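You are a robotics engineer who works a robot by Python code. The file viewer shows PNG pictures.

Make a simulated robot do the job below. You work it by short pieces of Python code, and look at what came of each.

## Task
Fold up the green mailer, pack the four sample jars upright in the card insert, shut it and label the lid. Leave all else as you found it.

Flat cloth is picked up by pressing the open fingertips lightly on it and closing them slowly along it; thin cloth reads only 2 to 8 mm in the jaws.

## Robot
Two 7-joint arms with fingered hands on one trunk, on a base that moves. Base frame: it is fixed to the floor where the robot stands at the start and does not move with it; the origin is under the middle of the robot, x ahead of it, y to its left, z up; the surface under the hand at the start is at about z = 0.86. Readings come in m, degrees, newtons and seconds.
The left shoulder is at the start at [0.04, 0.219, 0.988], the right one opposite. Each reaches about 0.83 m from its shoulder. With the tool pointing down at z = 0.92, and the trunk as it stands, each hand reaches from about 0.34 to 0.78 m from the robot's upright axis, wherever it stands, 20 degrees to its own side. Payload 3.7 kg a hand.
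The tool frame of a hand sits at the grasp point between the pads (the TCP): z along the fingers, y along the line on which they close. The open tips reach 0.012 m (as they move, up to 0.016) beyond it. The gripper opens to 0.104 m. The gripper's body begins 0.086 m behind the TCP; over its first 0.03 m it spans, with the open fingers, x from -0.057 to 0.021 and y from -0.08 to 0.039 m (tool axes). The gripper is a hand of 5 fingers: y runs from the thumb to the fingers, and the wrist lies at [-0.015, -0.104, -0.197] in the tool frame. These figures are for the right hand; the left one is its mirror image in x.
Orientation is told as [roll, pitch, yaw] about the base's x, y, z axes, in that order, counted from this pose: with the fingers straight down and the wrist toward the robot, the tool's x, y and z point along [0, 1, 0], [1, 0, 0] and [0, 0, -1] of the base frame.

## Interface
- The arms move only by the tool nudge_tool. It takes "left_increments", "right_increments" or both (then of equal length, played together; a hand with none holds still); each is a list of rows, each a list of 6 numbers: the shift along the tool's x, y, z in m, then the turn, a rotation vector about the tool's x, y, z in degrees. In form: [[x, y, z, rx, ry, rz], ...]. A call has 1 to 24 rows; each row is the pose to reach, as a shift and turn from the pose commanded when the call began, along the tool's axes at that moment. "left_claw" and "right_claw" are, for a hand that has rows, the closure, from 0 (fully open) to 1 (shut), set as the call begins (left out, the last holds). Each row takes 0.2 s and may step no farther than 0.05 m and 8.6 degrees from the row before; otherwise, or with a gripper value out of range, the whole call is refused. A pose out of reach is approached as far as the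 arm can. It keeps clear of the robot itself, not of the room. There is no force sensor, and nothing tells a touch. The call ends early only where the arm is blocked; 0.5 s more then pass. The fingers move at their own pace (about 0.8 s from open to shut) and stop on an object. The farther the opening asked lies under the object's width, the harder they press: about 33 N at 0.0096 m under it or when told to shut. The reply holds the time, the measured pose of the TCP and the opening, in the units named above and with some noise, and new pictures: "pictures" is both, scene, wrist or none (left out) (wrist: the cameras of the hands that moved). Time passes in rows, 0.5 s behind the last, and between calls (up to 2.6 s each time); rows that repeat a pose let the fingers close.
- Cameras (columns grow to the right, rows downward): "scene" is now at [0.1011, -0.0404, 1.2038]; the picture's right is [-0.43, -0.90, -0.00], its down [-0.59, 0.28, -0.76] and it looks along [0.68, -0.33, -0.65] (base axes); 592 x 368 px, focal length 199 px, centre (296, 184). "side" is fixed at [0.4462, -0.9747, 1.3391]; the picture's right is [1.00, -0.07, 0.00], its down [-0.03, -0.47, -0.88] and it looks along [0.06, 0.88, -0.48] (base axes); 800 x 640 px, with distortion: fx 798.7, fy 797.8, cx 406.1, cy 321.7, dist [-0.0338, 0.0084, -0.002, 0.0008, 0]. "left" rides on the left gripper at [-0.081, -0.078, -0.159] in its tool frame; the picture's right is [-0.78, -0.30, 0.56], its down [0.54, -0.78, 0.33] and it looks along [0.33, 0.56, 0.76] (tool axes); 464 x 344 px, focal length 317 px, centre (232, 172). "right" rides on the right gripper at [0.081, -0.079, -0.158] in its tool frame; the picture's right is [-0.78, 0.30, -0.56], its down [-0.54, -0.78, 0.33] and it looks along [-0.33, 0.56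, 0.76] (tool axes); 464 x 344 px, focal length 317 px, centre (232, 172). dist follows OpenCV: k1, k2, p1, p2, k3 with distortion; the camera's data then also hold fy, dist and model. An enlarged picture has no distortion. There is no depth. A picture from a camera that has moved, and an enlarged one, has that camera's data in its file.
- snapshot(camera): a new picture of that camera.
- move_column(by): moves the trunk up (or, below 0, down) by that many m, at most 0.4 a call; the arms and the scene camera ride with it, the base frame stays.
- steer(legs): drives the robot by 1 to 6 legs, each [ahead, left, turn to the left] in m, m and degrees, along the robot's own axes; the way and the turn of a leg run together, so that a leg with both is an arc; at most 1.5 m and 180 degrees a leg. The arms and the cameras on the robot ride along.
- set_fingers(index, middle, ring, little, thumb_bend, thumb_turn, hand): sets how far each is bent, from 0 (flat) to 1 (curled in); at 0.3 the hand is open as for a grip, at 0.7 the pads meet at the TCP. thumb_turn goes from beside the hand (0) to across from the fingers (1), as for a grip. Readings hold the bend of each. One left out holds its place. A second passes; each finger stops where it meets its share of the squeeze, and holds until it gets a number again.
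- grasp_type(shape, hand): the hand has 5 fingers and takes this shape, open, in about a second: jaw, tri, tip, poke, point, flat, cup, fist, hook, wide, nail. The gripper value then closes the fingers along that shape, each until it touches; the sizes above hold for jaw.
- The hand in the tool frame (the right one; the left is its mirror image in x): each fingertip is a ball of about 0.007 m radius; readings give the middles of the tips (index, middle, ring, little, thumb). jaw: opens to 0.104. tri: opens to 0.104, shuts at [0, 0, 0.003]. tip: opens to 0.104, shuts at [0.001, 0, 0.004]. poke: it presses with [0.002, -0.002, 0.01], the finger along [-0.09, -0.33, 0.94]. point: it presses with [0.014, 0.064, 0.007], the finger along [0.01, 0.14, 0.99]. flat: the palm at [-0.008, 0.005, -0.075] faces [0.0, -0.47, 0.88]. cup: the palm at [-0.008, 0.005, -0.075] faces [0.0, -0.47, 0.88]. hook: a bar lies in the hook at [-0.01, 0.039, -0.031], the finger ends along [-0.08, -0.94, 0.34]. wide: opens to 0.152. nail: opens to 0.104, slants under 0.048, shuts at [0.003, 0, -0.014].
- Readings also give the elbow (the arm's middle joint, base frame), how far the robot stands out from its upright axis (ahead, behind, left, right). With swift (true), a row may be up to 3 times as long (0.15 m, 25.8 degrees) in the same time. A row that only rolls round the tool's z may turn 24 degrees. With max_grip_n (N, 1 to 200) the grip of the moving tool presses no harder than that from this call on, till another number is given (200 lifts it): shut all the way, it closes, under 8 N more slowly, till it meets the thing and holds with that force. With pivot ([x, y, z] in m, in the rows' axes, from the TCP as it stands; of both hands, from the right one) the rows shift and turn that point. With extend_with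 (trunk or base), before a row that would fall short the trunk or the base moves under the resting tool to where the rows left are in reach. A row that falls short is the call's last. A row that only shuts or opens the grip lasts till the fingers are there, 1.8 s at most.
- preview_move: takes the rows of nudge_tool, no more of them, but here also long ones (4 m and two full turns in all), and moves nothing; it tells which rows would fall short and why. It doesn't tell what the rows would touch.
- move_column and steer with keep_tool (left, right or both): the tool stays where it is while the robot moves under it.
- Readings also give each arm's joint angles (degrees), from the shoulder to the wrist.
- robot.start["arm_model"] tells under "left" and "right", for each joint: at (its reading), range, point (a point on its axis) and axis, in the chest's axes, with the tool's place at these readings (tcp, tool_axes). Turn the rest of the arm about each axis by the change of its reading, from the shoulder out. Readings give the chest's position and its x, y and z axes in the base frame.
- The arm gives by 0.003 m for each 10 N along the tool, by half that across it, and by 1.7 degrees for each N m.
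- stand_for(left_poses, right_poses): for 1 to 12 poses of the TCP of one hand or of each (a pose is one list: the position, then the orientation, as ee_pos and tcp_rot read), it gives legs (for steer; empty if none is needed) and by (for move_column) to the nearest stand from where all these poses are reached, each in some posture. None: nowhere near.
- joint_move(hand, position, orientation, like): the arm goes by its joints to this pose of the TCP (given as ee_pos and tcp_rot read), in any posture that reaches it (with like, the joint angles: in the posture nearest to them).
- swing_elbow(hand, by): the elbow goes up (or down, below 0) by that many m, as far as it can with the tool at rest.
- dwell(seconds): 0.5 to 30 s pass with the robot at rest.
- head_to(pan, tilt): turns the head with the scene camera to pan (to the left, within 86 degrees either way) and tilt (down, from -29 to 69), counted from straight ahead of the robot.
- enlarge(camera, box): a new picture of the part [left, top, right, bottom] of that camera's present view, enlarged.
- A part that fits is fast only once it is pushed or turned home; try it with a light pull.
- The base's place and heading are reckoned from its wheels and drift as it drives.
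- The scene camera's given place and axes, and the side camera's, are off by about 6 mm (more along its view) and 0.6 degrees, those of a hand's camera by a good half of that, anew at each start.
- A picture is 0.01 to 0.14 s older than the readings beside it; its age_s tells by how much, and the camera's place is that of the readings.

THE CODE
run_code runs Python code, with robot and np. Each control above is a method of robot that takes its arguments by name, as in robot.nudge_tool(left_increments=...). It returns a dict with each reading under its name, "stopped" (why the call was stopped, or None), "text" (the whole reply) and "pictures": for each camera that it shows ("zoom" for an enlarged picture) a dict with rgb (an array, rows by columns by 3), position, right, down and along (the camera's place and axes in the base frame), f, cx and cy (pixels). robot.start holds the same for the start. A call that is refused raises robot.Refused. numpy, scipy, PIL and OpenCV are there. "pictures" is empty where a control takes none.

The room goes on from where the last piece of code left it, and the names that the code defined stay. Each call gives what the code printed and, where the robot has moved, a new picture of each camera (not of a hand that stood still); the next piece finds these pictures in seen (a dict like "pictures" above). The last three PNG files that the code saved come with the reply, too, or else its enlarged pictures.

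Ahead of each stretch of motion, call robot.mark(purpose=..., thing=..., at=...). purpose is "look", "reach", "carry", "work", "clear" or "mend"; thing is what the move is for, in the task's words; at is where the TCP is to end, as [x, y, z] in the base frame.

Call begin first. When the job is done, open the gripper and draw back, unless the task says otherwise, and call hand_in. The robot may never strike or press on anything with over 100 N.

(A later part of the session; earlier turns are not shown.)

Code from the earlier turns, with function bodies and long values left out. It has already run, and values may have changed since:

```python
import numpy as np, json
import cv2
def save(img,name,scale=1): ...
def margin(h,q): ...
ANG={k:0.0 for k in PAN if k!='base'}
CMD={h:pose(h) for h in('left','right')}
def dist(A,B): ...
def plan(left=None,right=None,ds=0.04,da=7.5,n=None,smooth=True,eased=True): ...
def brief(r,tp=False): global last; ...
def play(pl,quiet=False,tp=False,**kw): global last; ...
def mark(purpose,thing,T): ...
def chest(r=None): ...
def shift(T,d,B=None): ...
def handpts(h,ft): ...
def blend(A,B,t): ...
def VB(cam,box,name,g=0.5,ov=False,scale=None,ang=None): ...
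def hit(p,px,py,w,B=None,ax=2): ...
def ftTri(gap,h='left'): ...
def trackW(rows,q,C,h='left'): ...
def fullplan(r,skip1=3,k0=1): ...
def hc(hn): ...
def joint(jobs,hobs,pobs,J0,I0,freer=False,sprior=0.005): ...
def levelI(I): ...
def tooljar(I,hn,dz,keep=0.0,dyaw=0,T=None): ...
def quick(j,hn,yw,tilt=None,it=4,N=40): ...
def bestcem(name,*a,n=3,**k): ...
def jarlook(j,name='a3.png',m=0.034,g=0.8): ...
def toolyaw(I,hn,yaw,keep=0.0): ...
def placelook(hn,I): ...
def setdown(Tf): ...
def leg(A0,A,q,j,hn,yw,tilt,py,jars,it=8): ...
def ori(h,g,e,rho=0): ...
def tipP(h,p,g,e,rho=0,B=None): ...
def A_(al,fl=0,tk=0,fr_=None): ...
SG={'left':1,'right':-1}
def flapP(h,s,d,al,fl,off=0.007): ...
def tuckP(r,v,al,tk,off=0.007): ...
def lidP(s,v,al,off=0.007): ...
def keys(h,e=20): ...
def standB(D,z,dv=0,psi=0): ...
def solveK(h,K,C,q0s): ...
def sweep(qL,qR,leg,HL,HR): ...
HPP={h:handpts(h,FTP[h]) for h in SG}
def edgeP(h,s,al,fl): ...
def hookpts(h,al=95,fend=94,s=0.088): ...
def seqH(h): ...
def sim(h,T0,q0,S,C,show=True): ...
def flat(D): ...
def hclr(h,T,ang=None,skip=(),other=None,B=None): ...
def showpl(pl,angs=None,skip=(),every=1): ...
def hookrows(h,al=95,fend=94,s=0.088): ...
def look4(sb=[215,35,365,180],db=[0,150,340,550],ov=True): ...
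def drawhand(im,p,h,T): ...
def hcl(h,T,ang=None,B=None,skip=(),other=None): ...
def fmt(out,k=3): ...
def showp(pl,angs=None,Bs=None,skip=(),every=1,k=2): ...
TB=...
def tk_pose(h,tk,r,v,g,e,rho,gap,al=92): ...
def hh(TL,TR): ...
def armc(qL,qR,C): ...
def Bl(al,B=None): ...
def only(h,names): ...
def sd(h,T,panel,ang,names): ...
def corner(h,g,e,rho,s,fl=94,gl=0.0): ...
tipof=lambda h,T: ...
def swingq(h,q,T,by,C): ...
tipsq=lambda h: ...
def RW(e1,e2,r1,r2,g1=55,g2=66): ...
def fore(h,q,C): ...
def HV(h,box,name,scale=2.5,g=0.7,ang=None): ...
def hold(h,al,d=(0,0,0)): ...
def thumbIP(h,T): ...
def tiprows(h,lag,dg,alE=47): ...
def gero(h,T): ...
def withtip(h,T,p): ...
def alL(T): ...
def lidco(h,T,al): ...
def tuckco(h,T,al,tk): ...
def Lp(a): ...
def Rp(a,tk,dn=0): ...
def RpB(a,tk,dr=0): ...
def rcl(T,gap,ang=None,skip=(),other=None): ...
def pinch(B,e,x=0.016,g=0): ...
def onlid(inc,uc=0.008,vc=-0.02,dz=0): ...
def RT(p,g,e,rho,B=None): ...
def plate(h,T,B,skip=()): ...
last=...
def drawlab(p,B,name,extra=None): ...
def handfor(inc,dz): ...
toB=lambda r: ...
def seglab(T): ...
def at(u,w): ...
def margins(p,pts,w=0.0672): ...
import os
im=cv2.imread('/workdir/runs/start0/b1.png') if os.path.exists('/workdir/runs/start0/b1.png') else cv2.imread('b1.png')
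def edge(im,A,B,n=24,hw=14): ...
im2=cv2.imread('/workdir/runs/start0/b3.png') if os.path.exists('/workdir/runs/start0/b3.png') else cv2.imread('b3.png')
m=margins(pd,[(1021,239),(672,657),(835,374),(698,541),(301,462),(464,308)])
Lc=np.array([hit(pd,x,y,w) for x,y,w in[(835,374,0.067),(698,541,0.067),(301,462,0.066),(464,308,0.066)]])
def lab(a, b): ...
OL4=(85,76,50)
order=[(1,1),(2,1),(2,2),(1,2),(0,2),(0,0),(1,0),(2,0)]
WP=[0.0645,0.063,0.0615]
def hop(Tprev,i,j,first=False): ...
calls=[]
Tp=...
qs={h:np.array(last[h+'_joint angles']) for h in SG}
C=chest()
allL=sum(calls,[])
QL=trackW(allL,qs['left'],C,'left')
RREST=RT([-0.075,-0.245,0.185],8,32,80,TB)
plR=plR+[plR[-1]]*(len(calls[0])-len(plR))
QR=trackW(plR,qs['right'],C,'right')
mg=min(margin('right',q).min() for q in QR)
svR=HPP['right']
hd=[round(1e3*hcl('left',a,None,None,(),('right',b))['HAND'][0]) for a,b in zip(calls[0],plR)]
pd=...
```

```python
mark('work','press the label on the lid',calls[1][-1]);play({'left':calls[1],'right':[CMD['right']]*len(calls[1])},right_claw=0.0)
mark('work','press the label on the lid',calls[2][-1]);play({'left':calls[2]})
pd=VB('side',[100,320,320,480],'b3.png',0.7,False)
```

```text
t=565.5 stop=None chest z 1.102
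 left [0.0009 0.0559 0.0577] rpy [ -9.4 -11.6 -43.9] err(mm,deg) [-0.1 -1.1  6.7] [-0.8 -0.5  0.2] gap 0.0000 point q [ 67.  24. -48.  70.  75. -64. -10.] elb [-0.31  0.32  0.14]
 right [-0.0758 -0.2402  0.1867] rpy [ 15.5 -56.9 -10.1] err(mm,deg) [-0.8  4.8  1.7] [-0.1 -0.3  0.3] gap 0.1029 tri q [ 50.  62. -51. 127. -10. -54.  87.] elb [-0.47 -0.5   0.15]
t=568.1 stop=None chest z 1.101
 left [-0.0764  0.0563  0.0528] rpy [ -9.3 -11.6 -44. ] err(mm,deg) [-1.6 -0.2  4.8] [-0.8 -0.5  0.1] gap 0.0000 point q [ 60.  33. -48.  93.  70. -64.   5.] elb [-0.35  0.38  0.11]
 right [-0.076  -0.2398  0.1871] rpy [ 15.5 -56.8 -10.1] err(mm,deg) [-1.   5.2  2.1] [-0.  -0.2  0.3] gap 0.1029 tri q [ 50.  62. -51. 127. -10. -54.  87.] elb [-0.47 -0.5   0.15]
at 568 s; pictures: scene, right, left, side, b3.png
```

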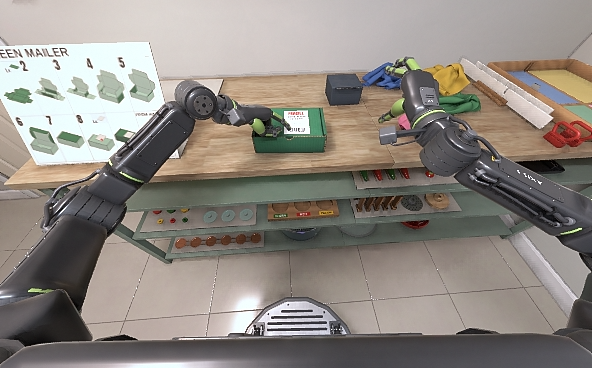

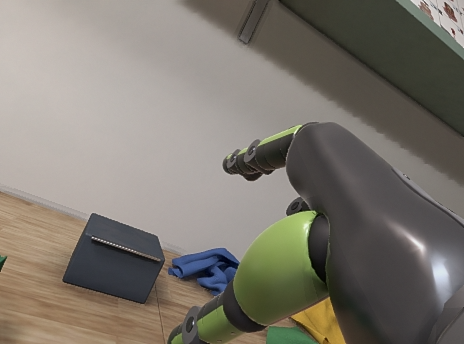

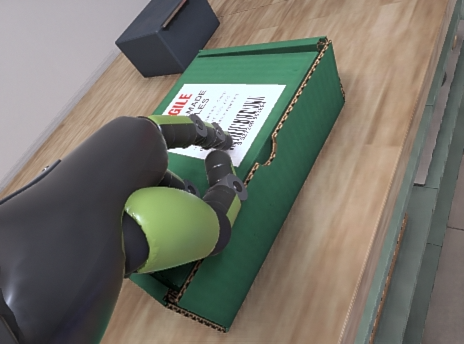

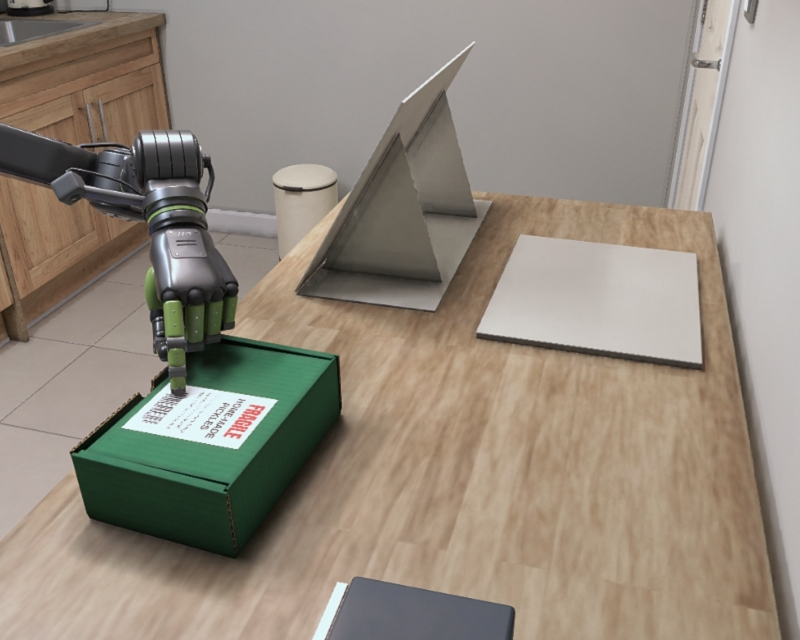

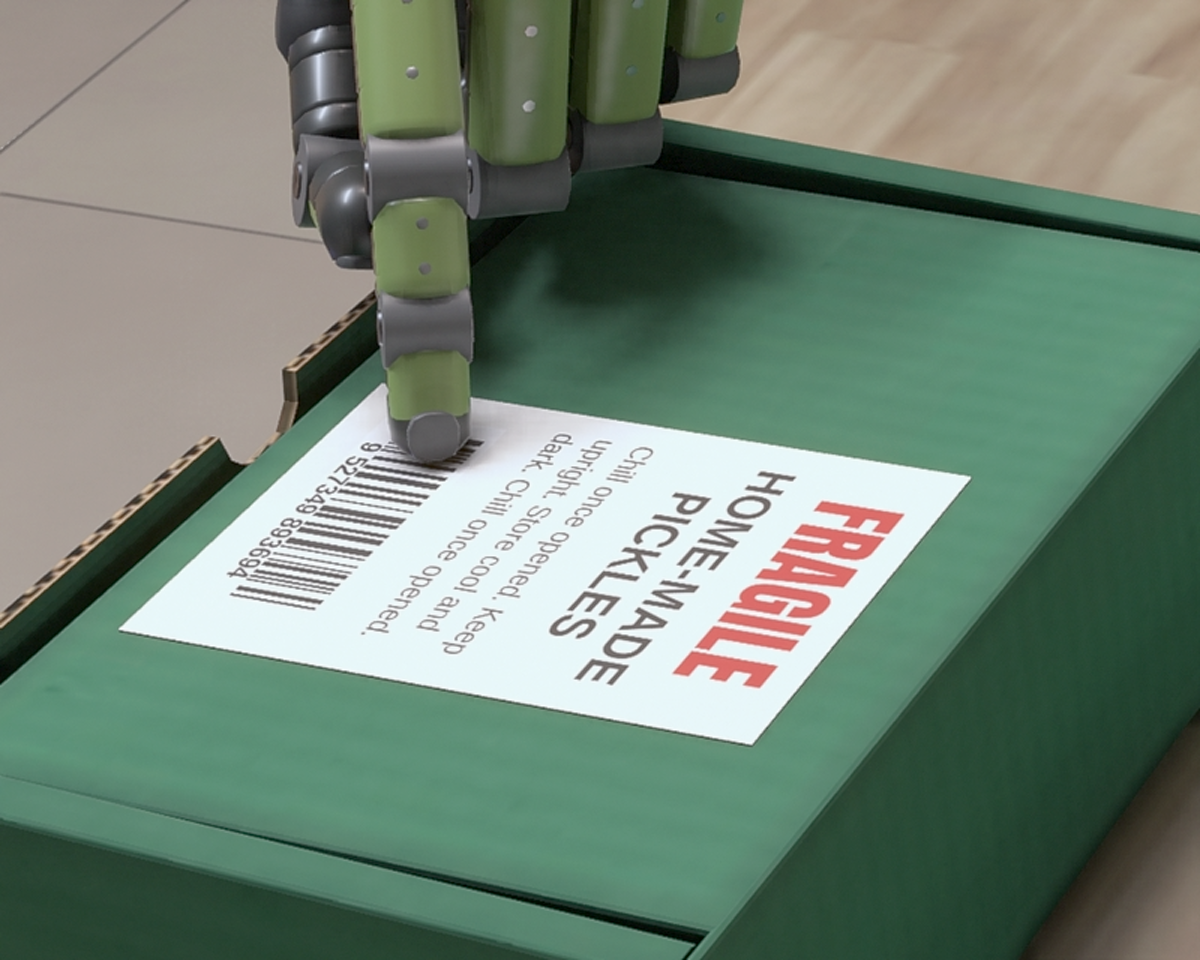

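```python
Lw=[shift(CMD['left'],[0,0,0.025]),tipP('left',[-0.055,0.04,0.15],75,68,48),tipP('left',[-0.07,0.10,0.20],55,56,45)]
pl=plan(left=Lw,ds=0.026,da=6);Q=showp(pl,every=2,k=3,skip=['index3']);C=chest();print([fore('left',q,C) for q in Q['left'][::3]])
mg=min(margin('left',q).min() for q in Q['left']);cd=min(hcl('left',T)['card'][0] for T in pl['left']);print(mg,cd)
if mg>10 and cd>0.04:
    mark('clear','label',pl['left'][-1]);play(pl,quiet=True);r=robot.grasp_type(shape='jaw',hand='left');brief(r)
    pd=VB('side',[50,290,370,570],'b3.png',0.7,False);ps=VB('scene',[240,85,340,165],'b2.png',0.8,False);pe=VB('side',[100,360,300,470],'b1.png',0.7,False)
```

```text
0 l [-0.041  0.004  0.072] mg49 J6 -66 lid:index2+16 fw:thumb2+16 tuck:middle1+22 | 
2 l [-0.045  0.018  0.122] mg46 J6 -67 stL:ring1+61 fw:thumb2+62 swL:ring1+63 | 
4 l [-0.057  0.048  0.159] mg36 J6 -67 stL:ring1+91 swL:ring1+92 fw:ring1+93 | 
6 l [-0.064  0.074  0.185] mg27 J6 -67 stL:ring1+116 swL:ring1+116 fw:ring1+118 | 
8 l [-0.069  0.096  0.199] mg20 J6 -69 swL:ring1+132 stL:ring1+132 fw:ring1+133 | 
9 l [-0.07  0.1   0.2 ] mg19 J6 -70 swL:ring1+134 stL:middle1+134 fw:middle1+135 | 
{'left': array([ 54,  48, -35, 125,  48, -70,  59])}
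['forearm table +155 card +174', 'forearm table +191 card +211', 'forearm table +216 card +252', 'forearm table +227 card +274']
19.24605819349985 0.177712670098282
t=571.6 stop=None chest z 1.102
 left [-0.1238  0.1159  0.1711] rpy [-25.6 -23.2  -4.7] err(mm,deg) [ 0.  -1.7  1.3] [-0.1  0.1 -0.1] gap 0.0944 jaw q [ 54.  48. -35. 125.  48. -70.  59.] elb [-0.4   0.44  0.12]
 right [-0.0754 -0.2406  0.1858] rpy [ 15.6 -56.5 -10.3] err(mm,deg) [-0.4  4.4  0.8] [0.1 0.1 0.1] gap 0.1029 tri q [ 50.  62. -51. 127. -10. -54.  87.] elb [-0.47 -0.5   0.14]
at 572 s; pictures: scene, left, side, b3.png, b2.png, b1.png
```

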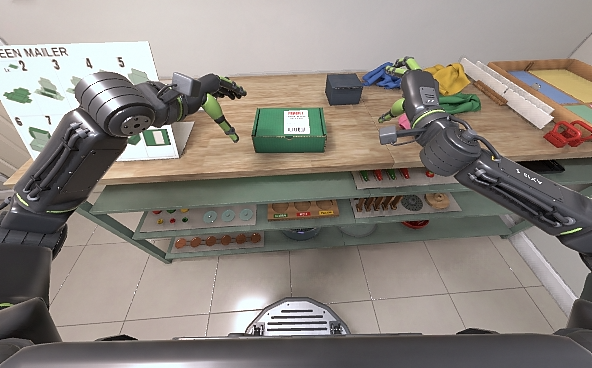

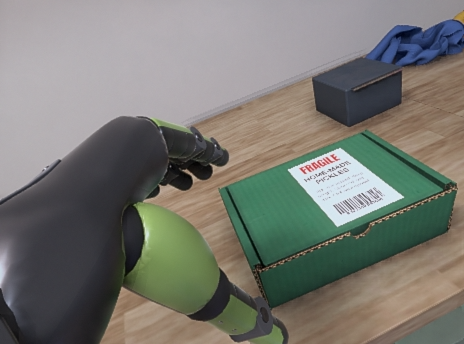

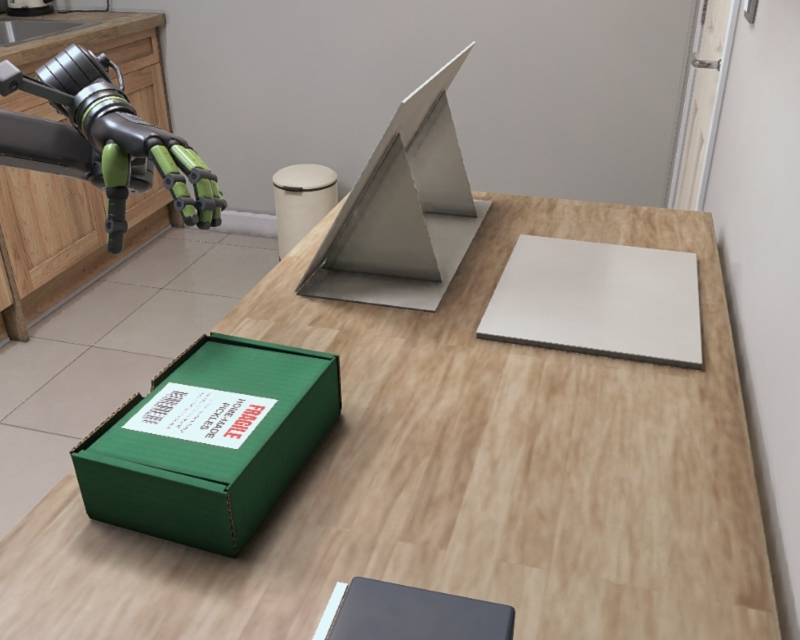

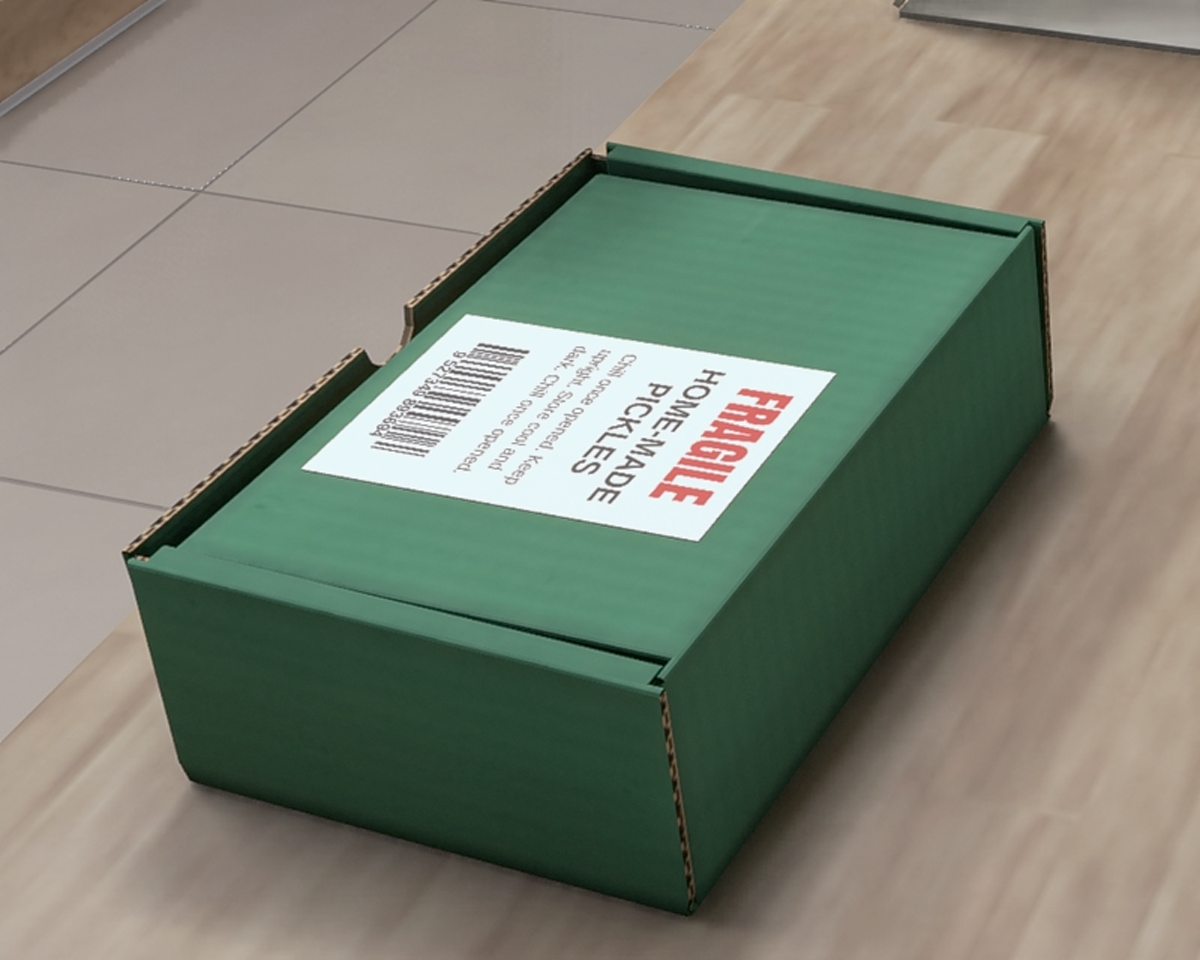

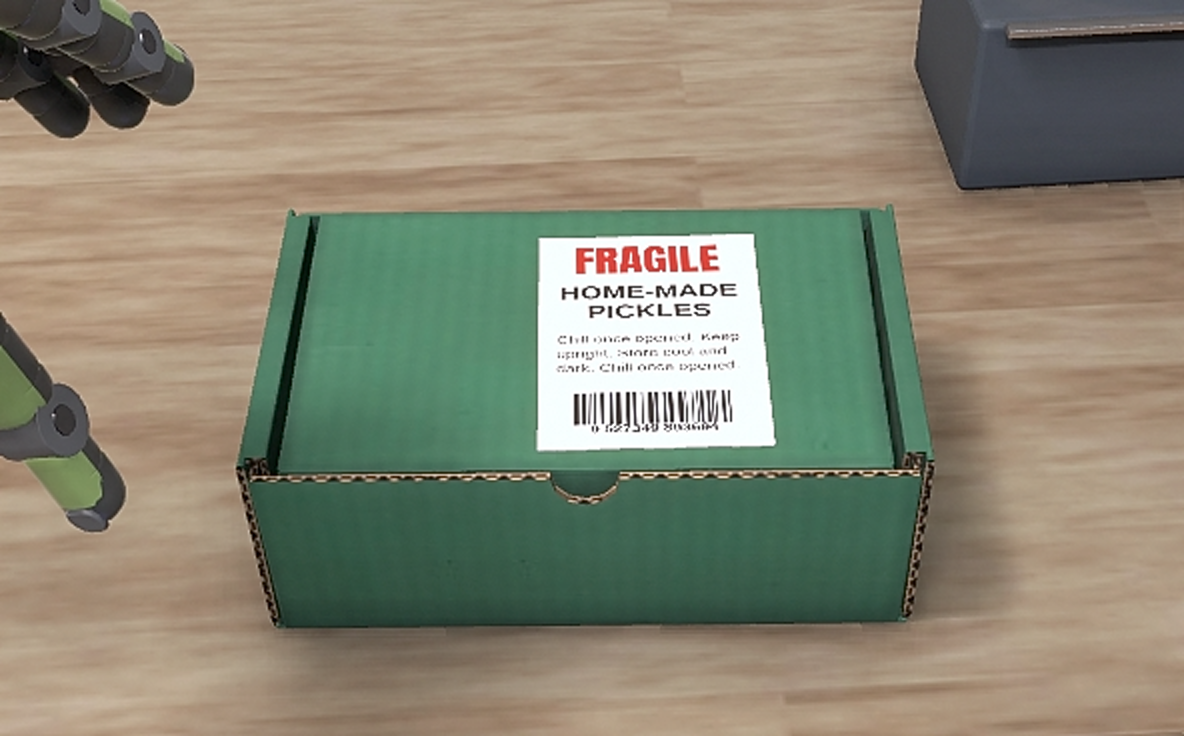

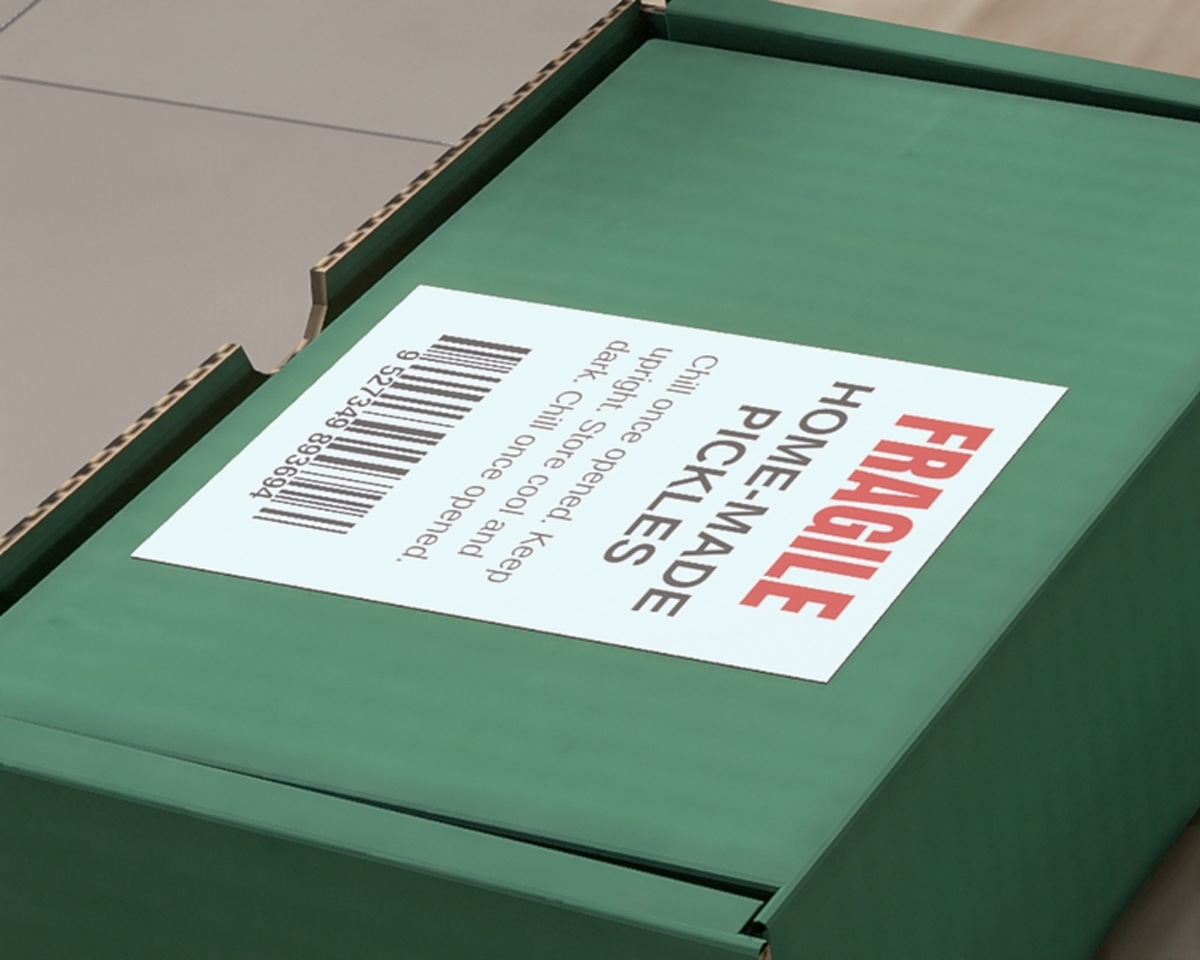

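```python
a=pd['rgb'].astype(float);r=robot.dwell(seconds=3);last=r
pd_=VB('side',[50,290,370,570],'b3.png',0.7,False);df=np.abs(cv2.GaussianBlur(pd_['rgb'].astype(float)-a,(0,0),1.5));print('max change',df.max().round(1),'mean',df.mean().round(2))
print(margins(pd_,[(1021,239),(672,657),(835,374),(698,541)]))
_=VB('scene',[125,115,185,160],'b1.png',1.0,False);s=robot.snapshot(camera='scene')['pictures']['scene'];save(cv2.resize(s['rgb'],None,fx=2,fy=2,interpolation=cv2.INTER_CUBIC),'s1.png')
```

```text
max change 5.5 mean 0.29
[(-0.0185, 0.0178), (-0.0163, -0.0579)]
at 576 s; pictures: scene, left, side, b3.png, b1.png, s1.png
```

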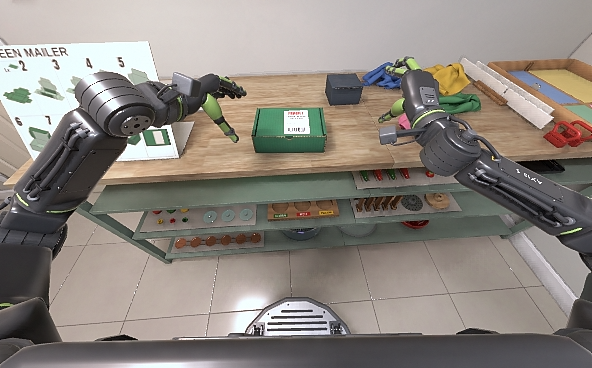

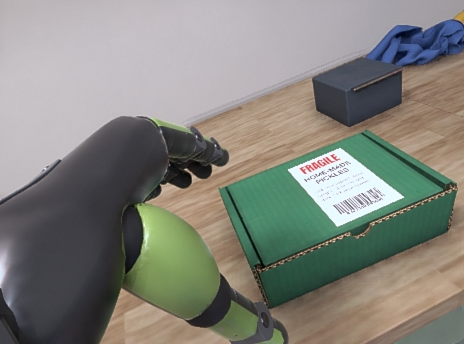

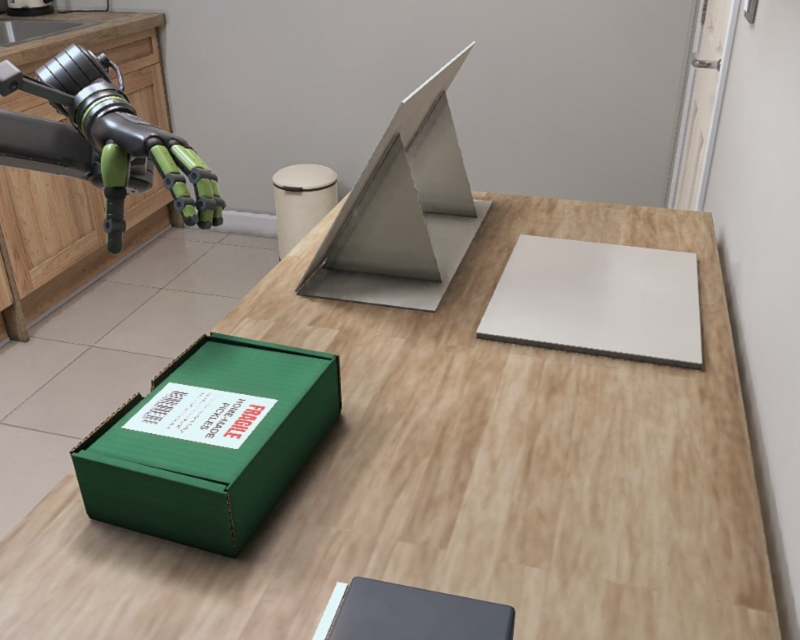

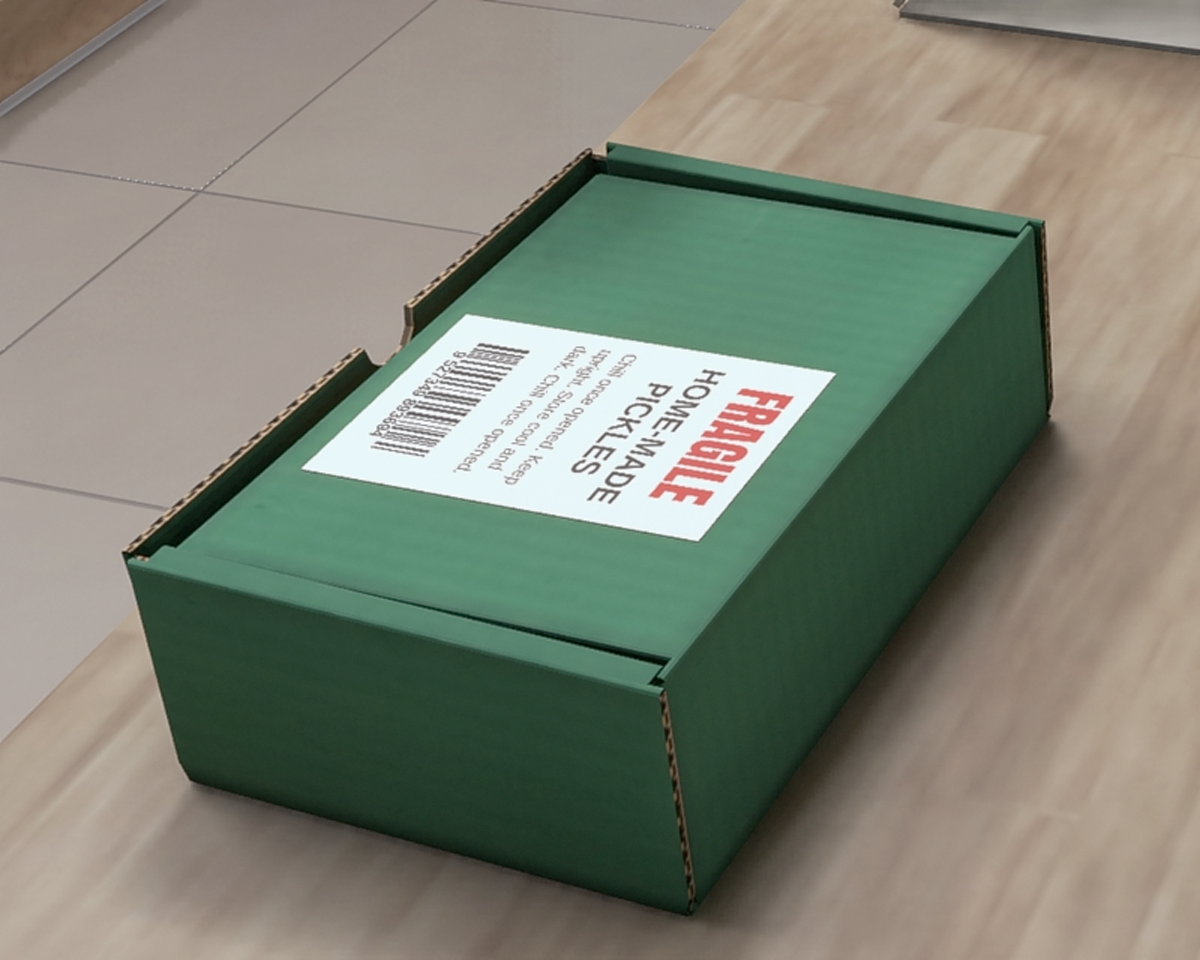

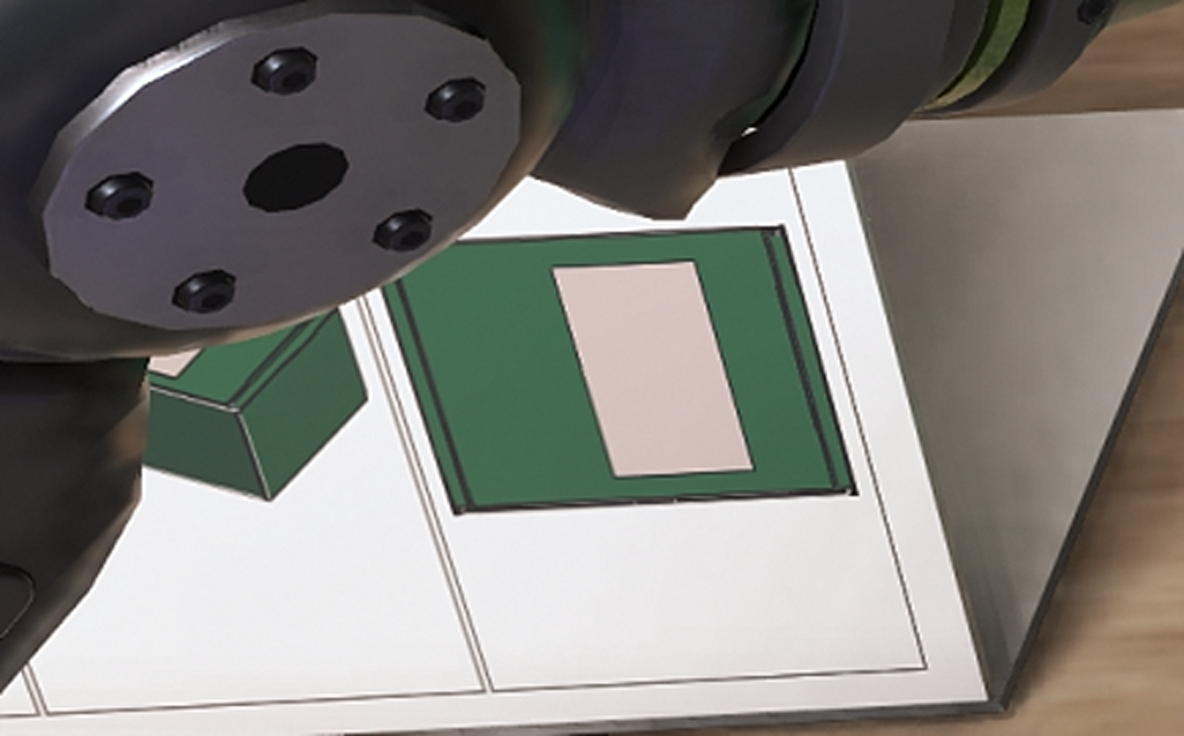

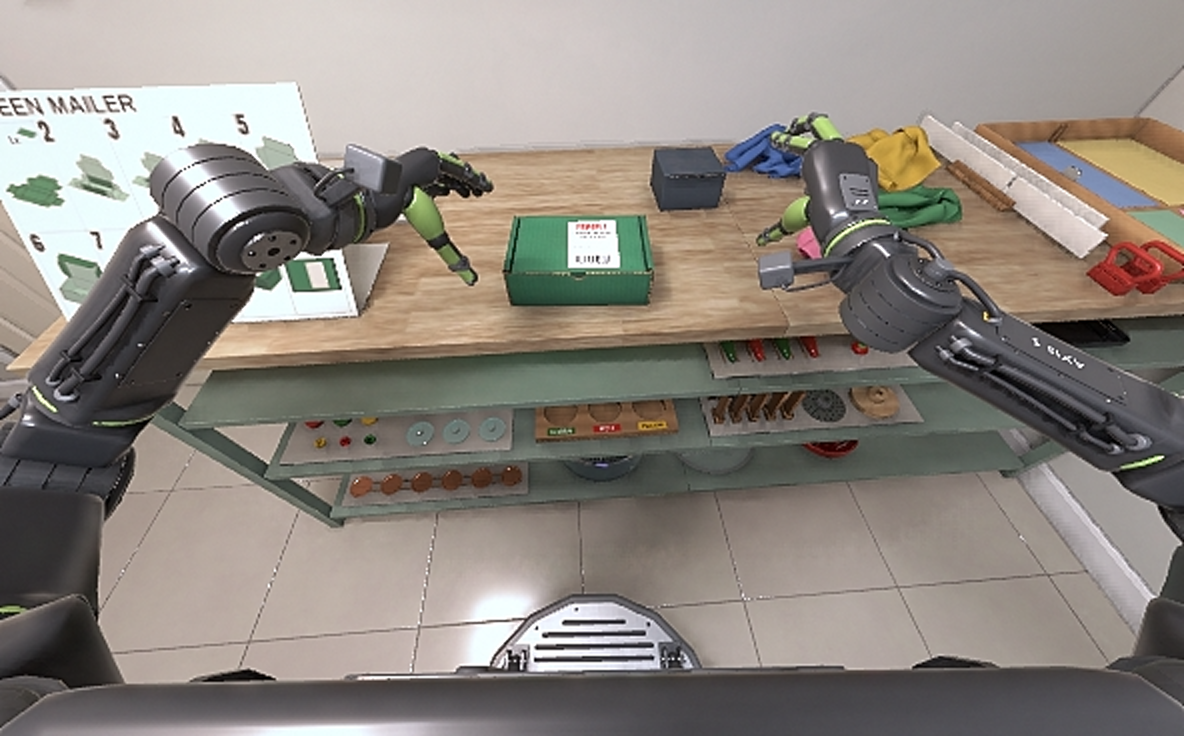

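```python
from PIL import Image
for cam in ['side','scene']:
    r = robot.snapshot(camera=cam)
    p = r['pictures'][cam]
    im = Image.fromarray(np.asarray(p['rgb']).astype('uint8'))
    if cam=='scene':
        im = im.resize((im.width*2, im.height*2), Image.LANCZOS)
    im.save(f'final_{cam}.png')
print(r['text'][:1500])
```

```text
taken
at 579 s; pictures: final_side.png, final_scene.png
```

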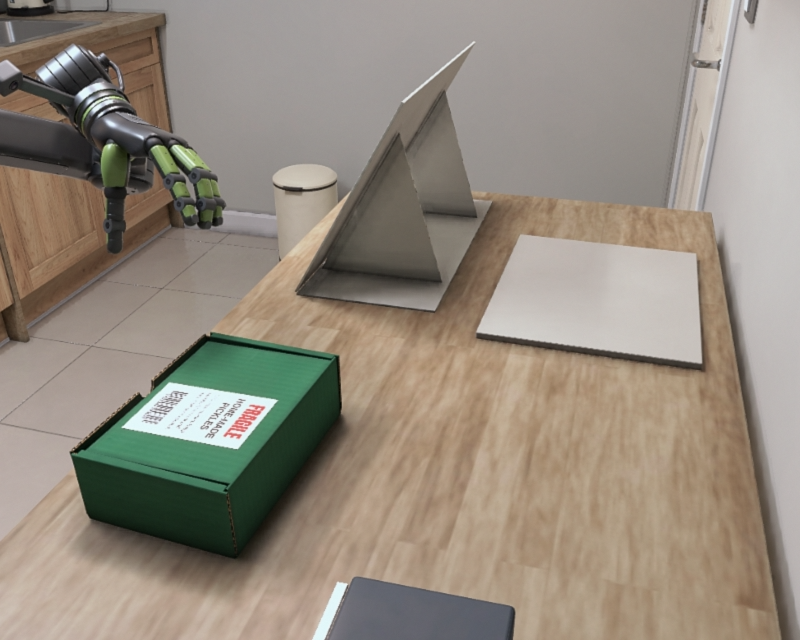

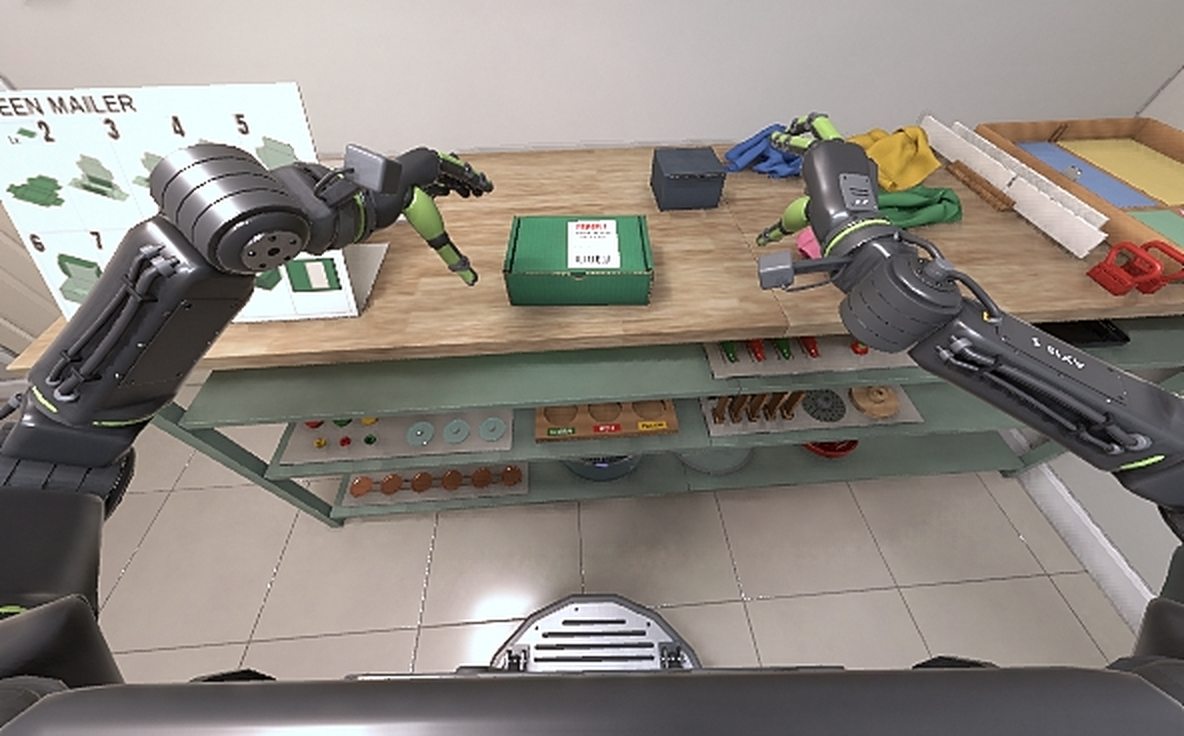

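Request:
hand_in()

```text
Handed in.
```

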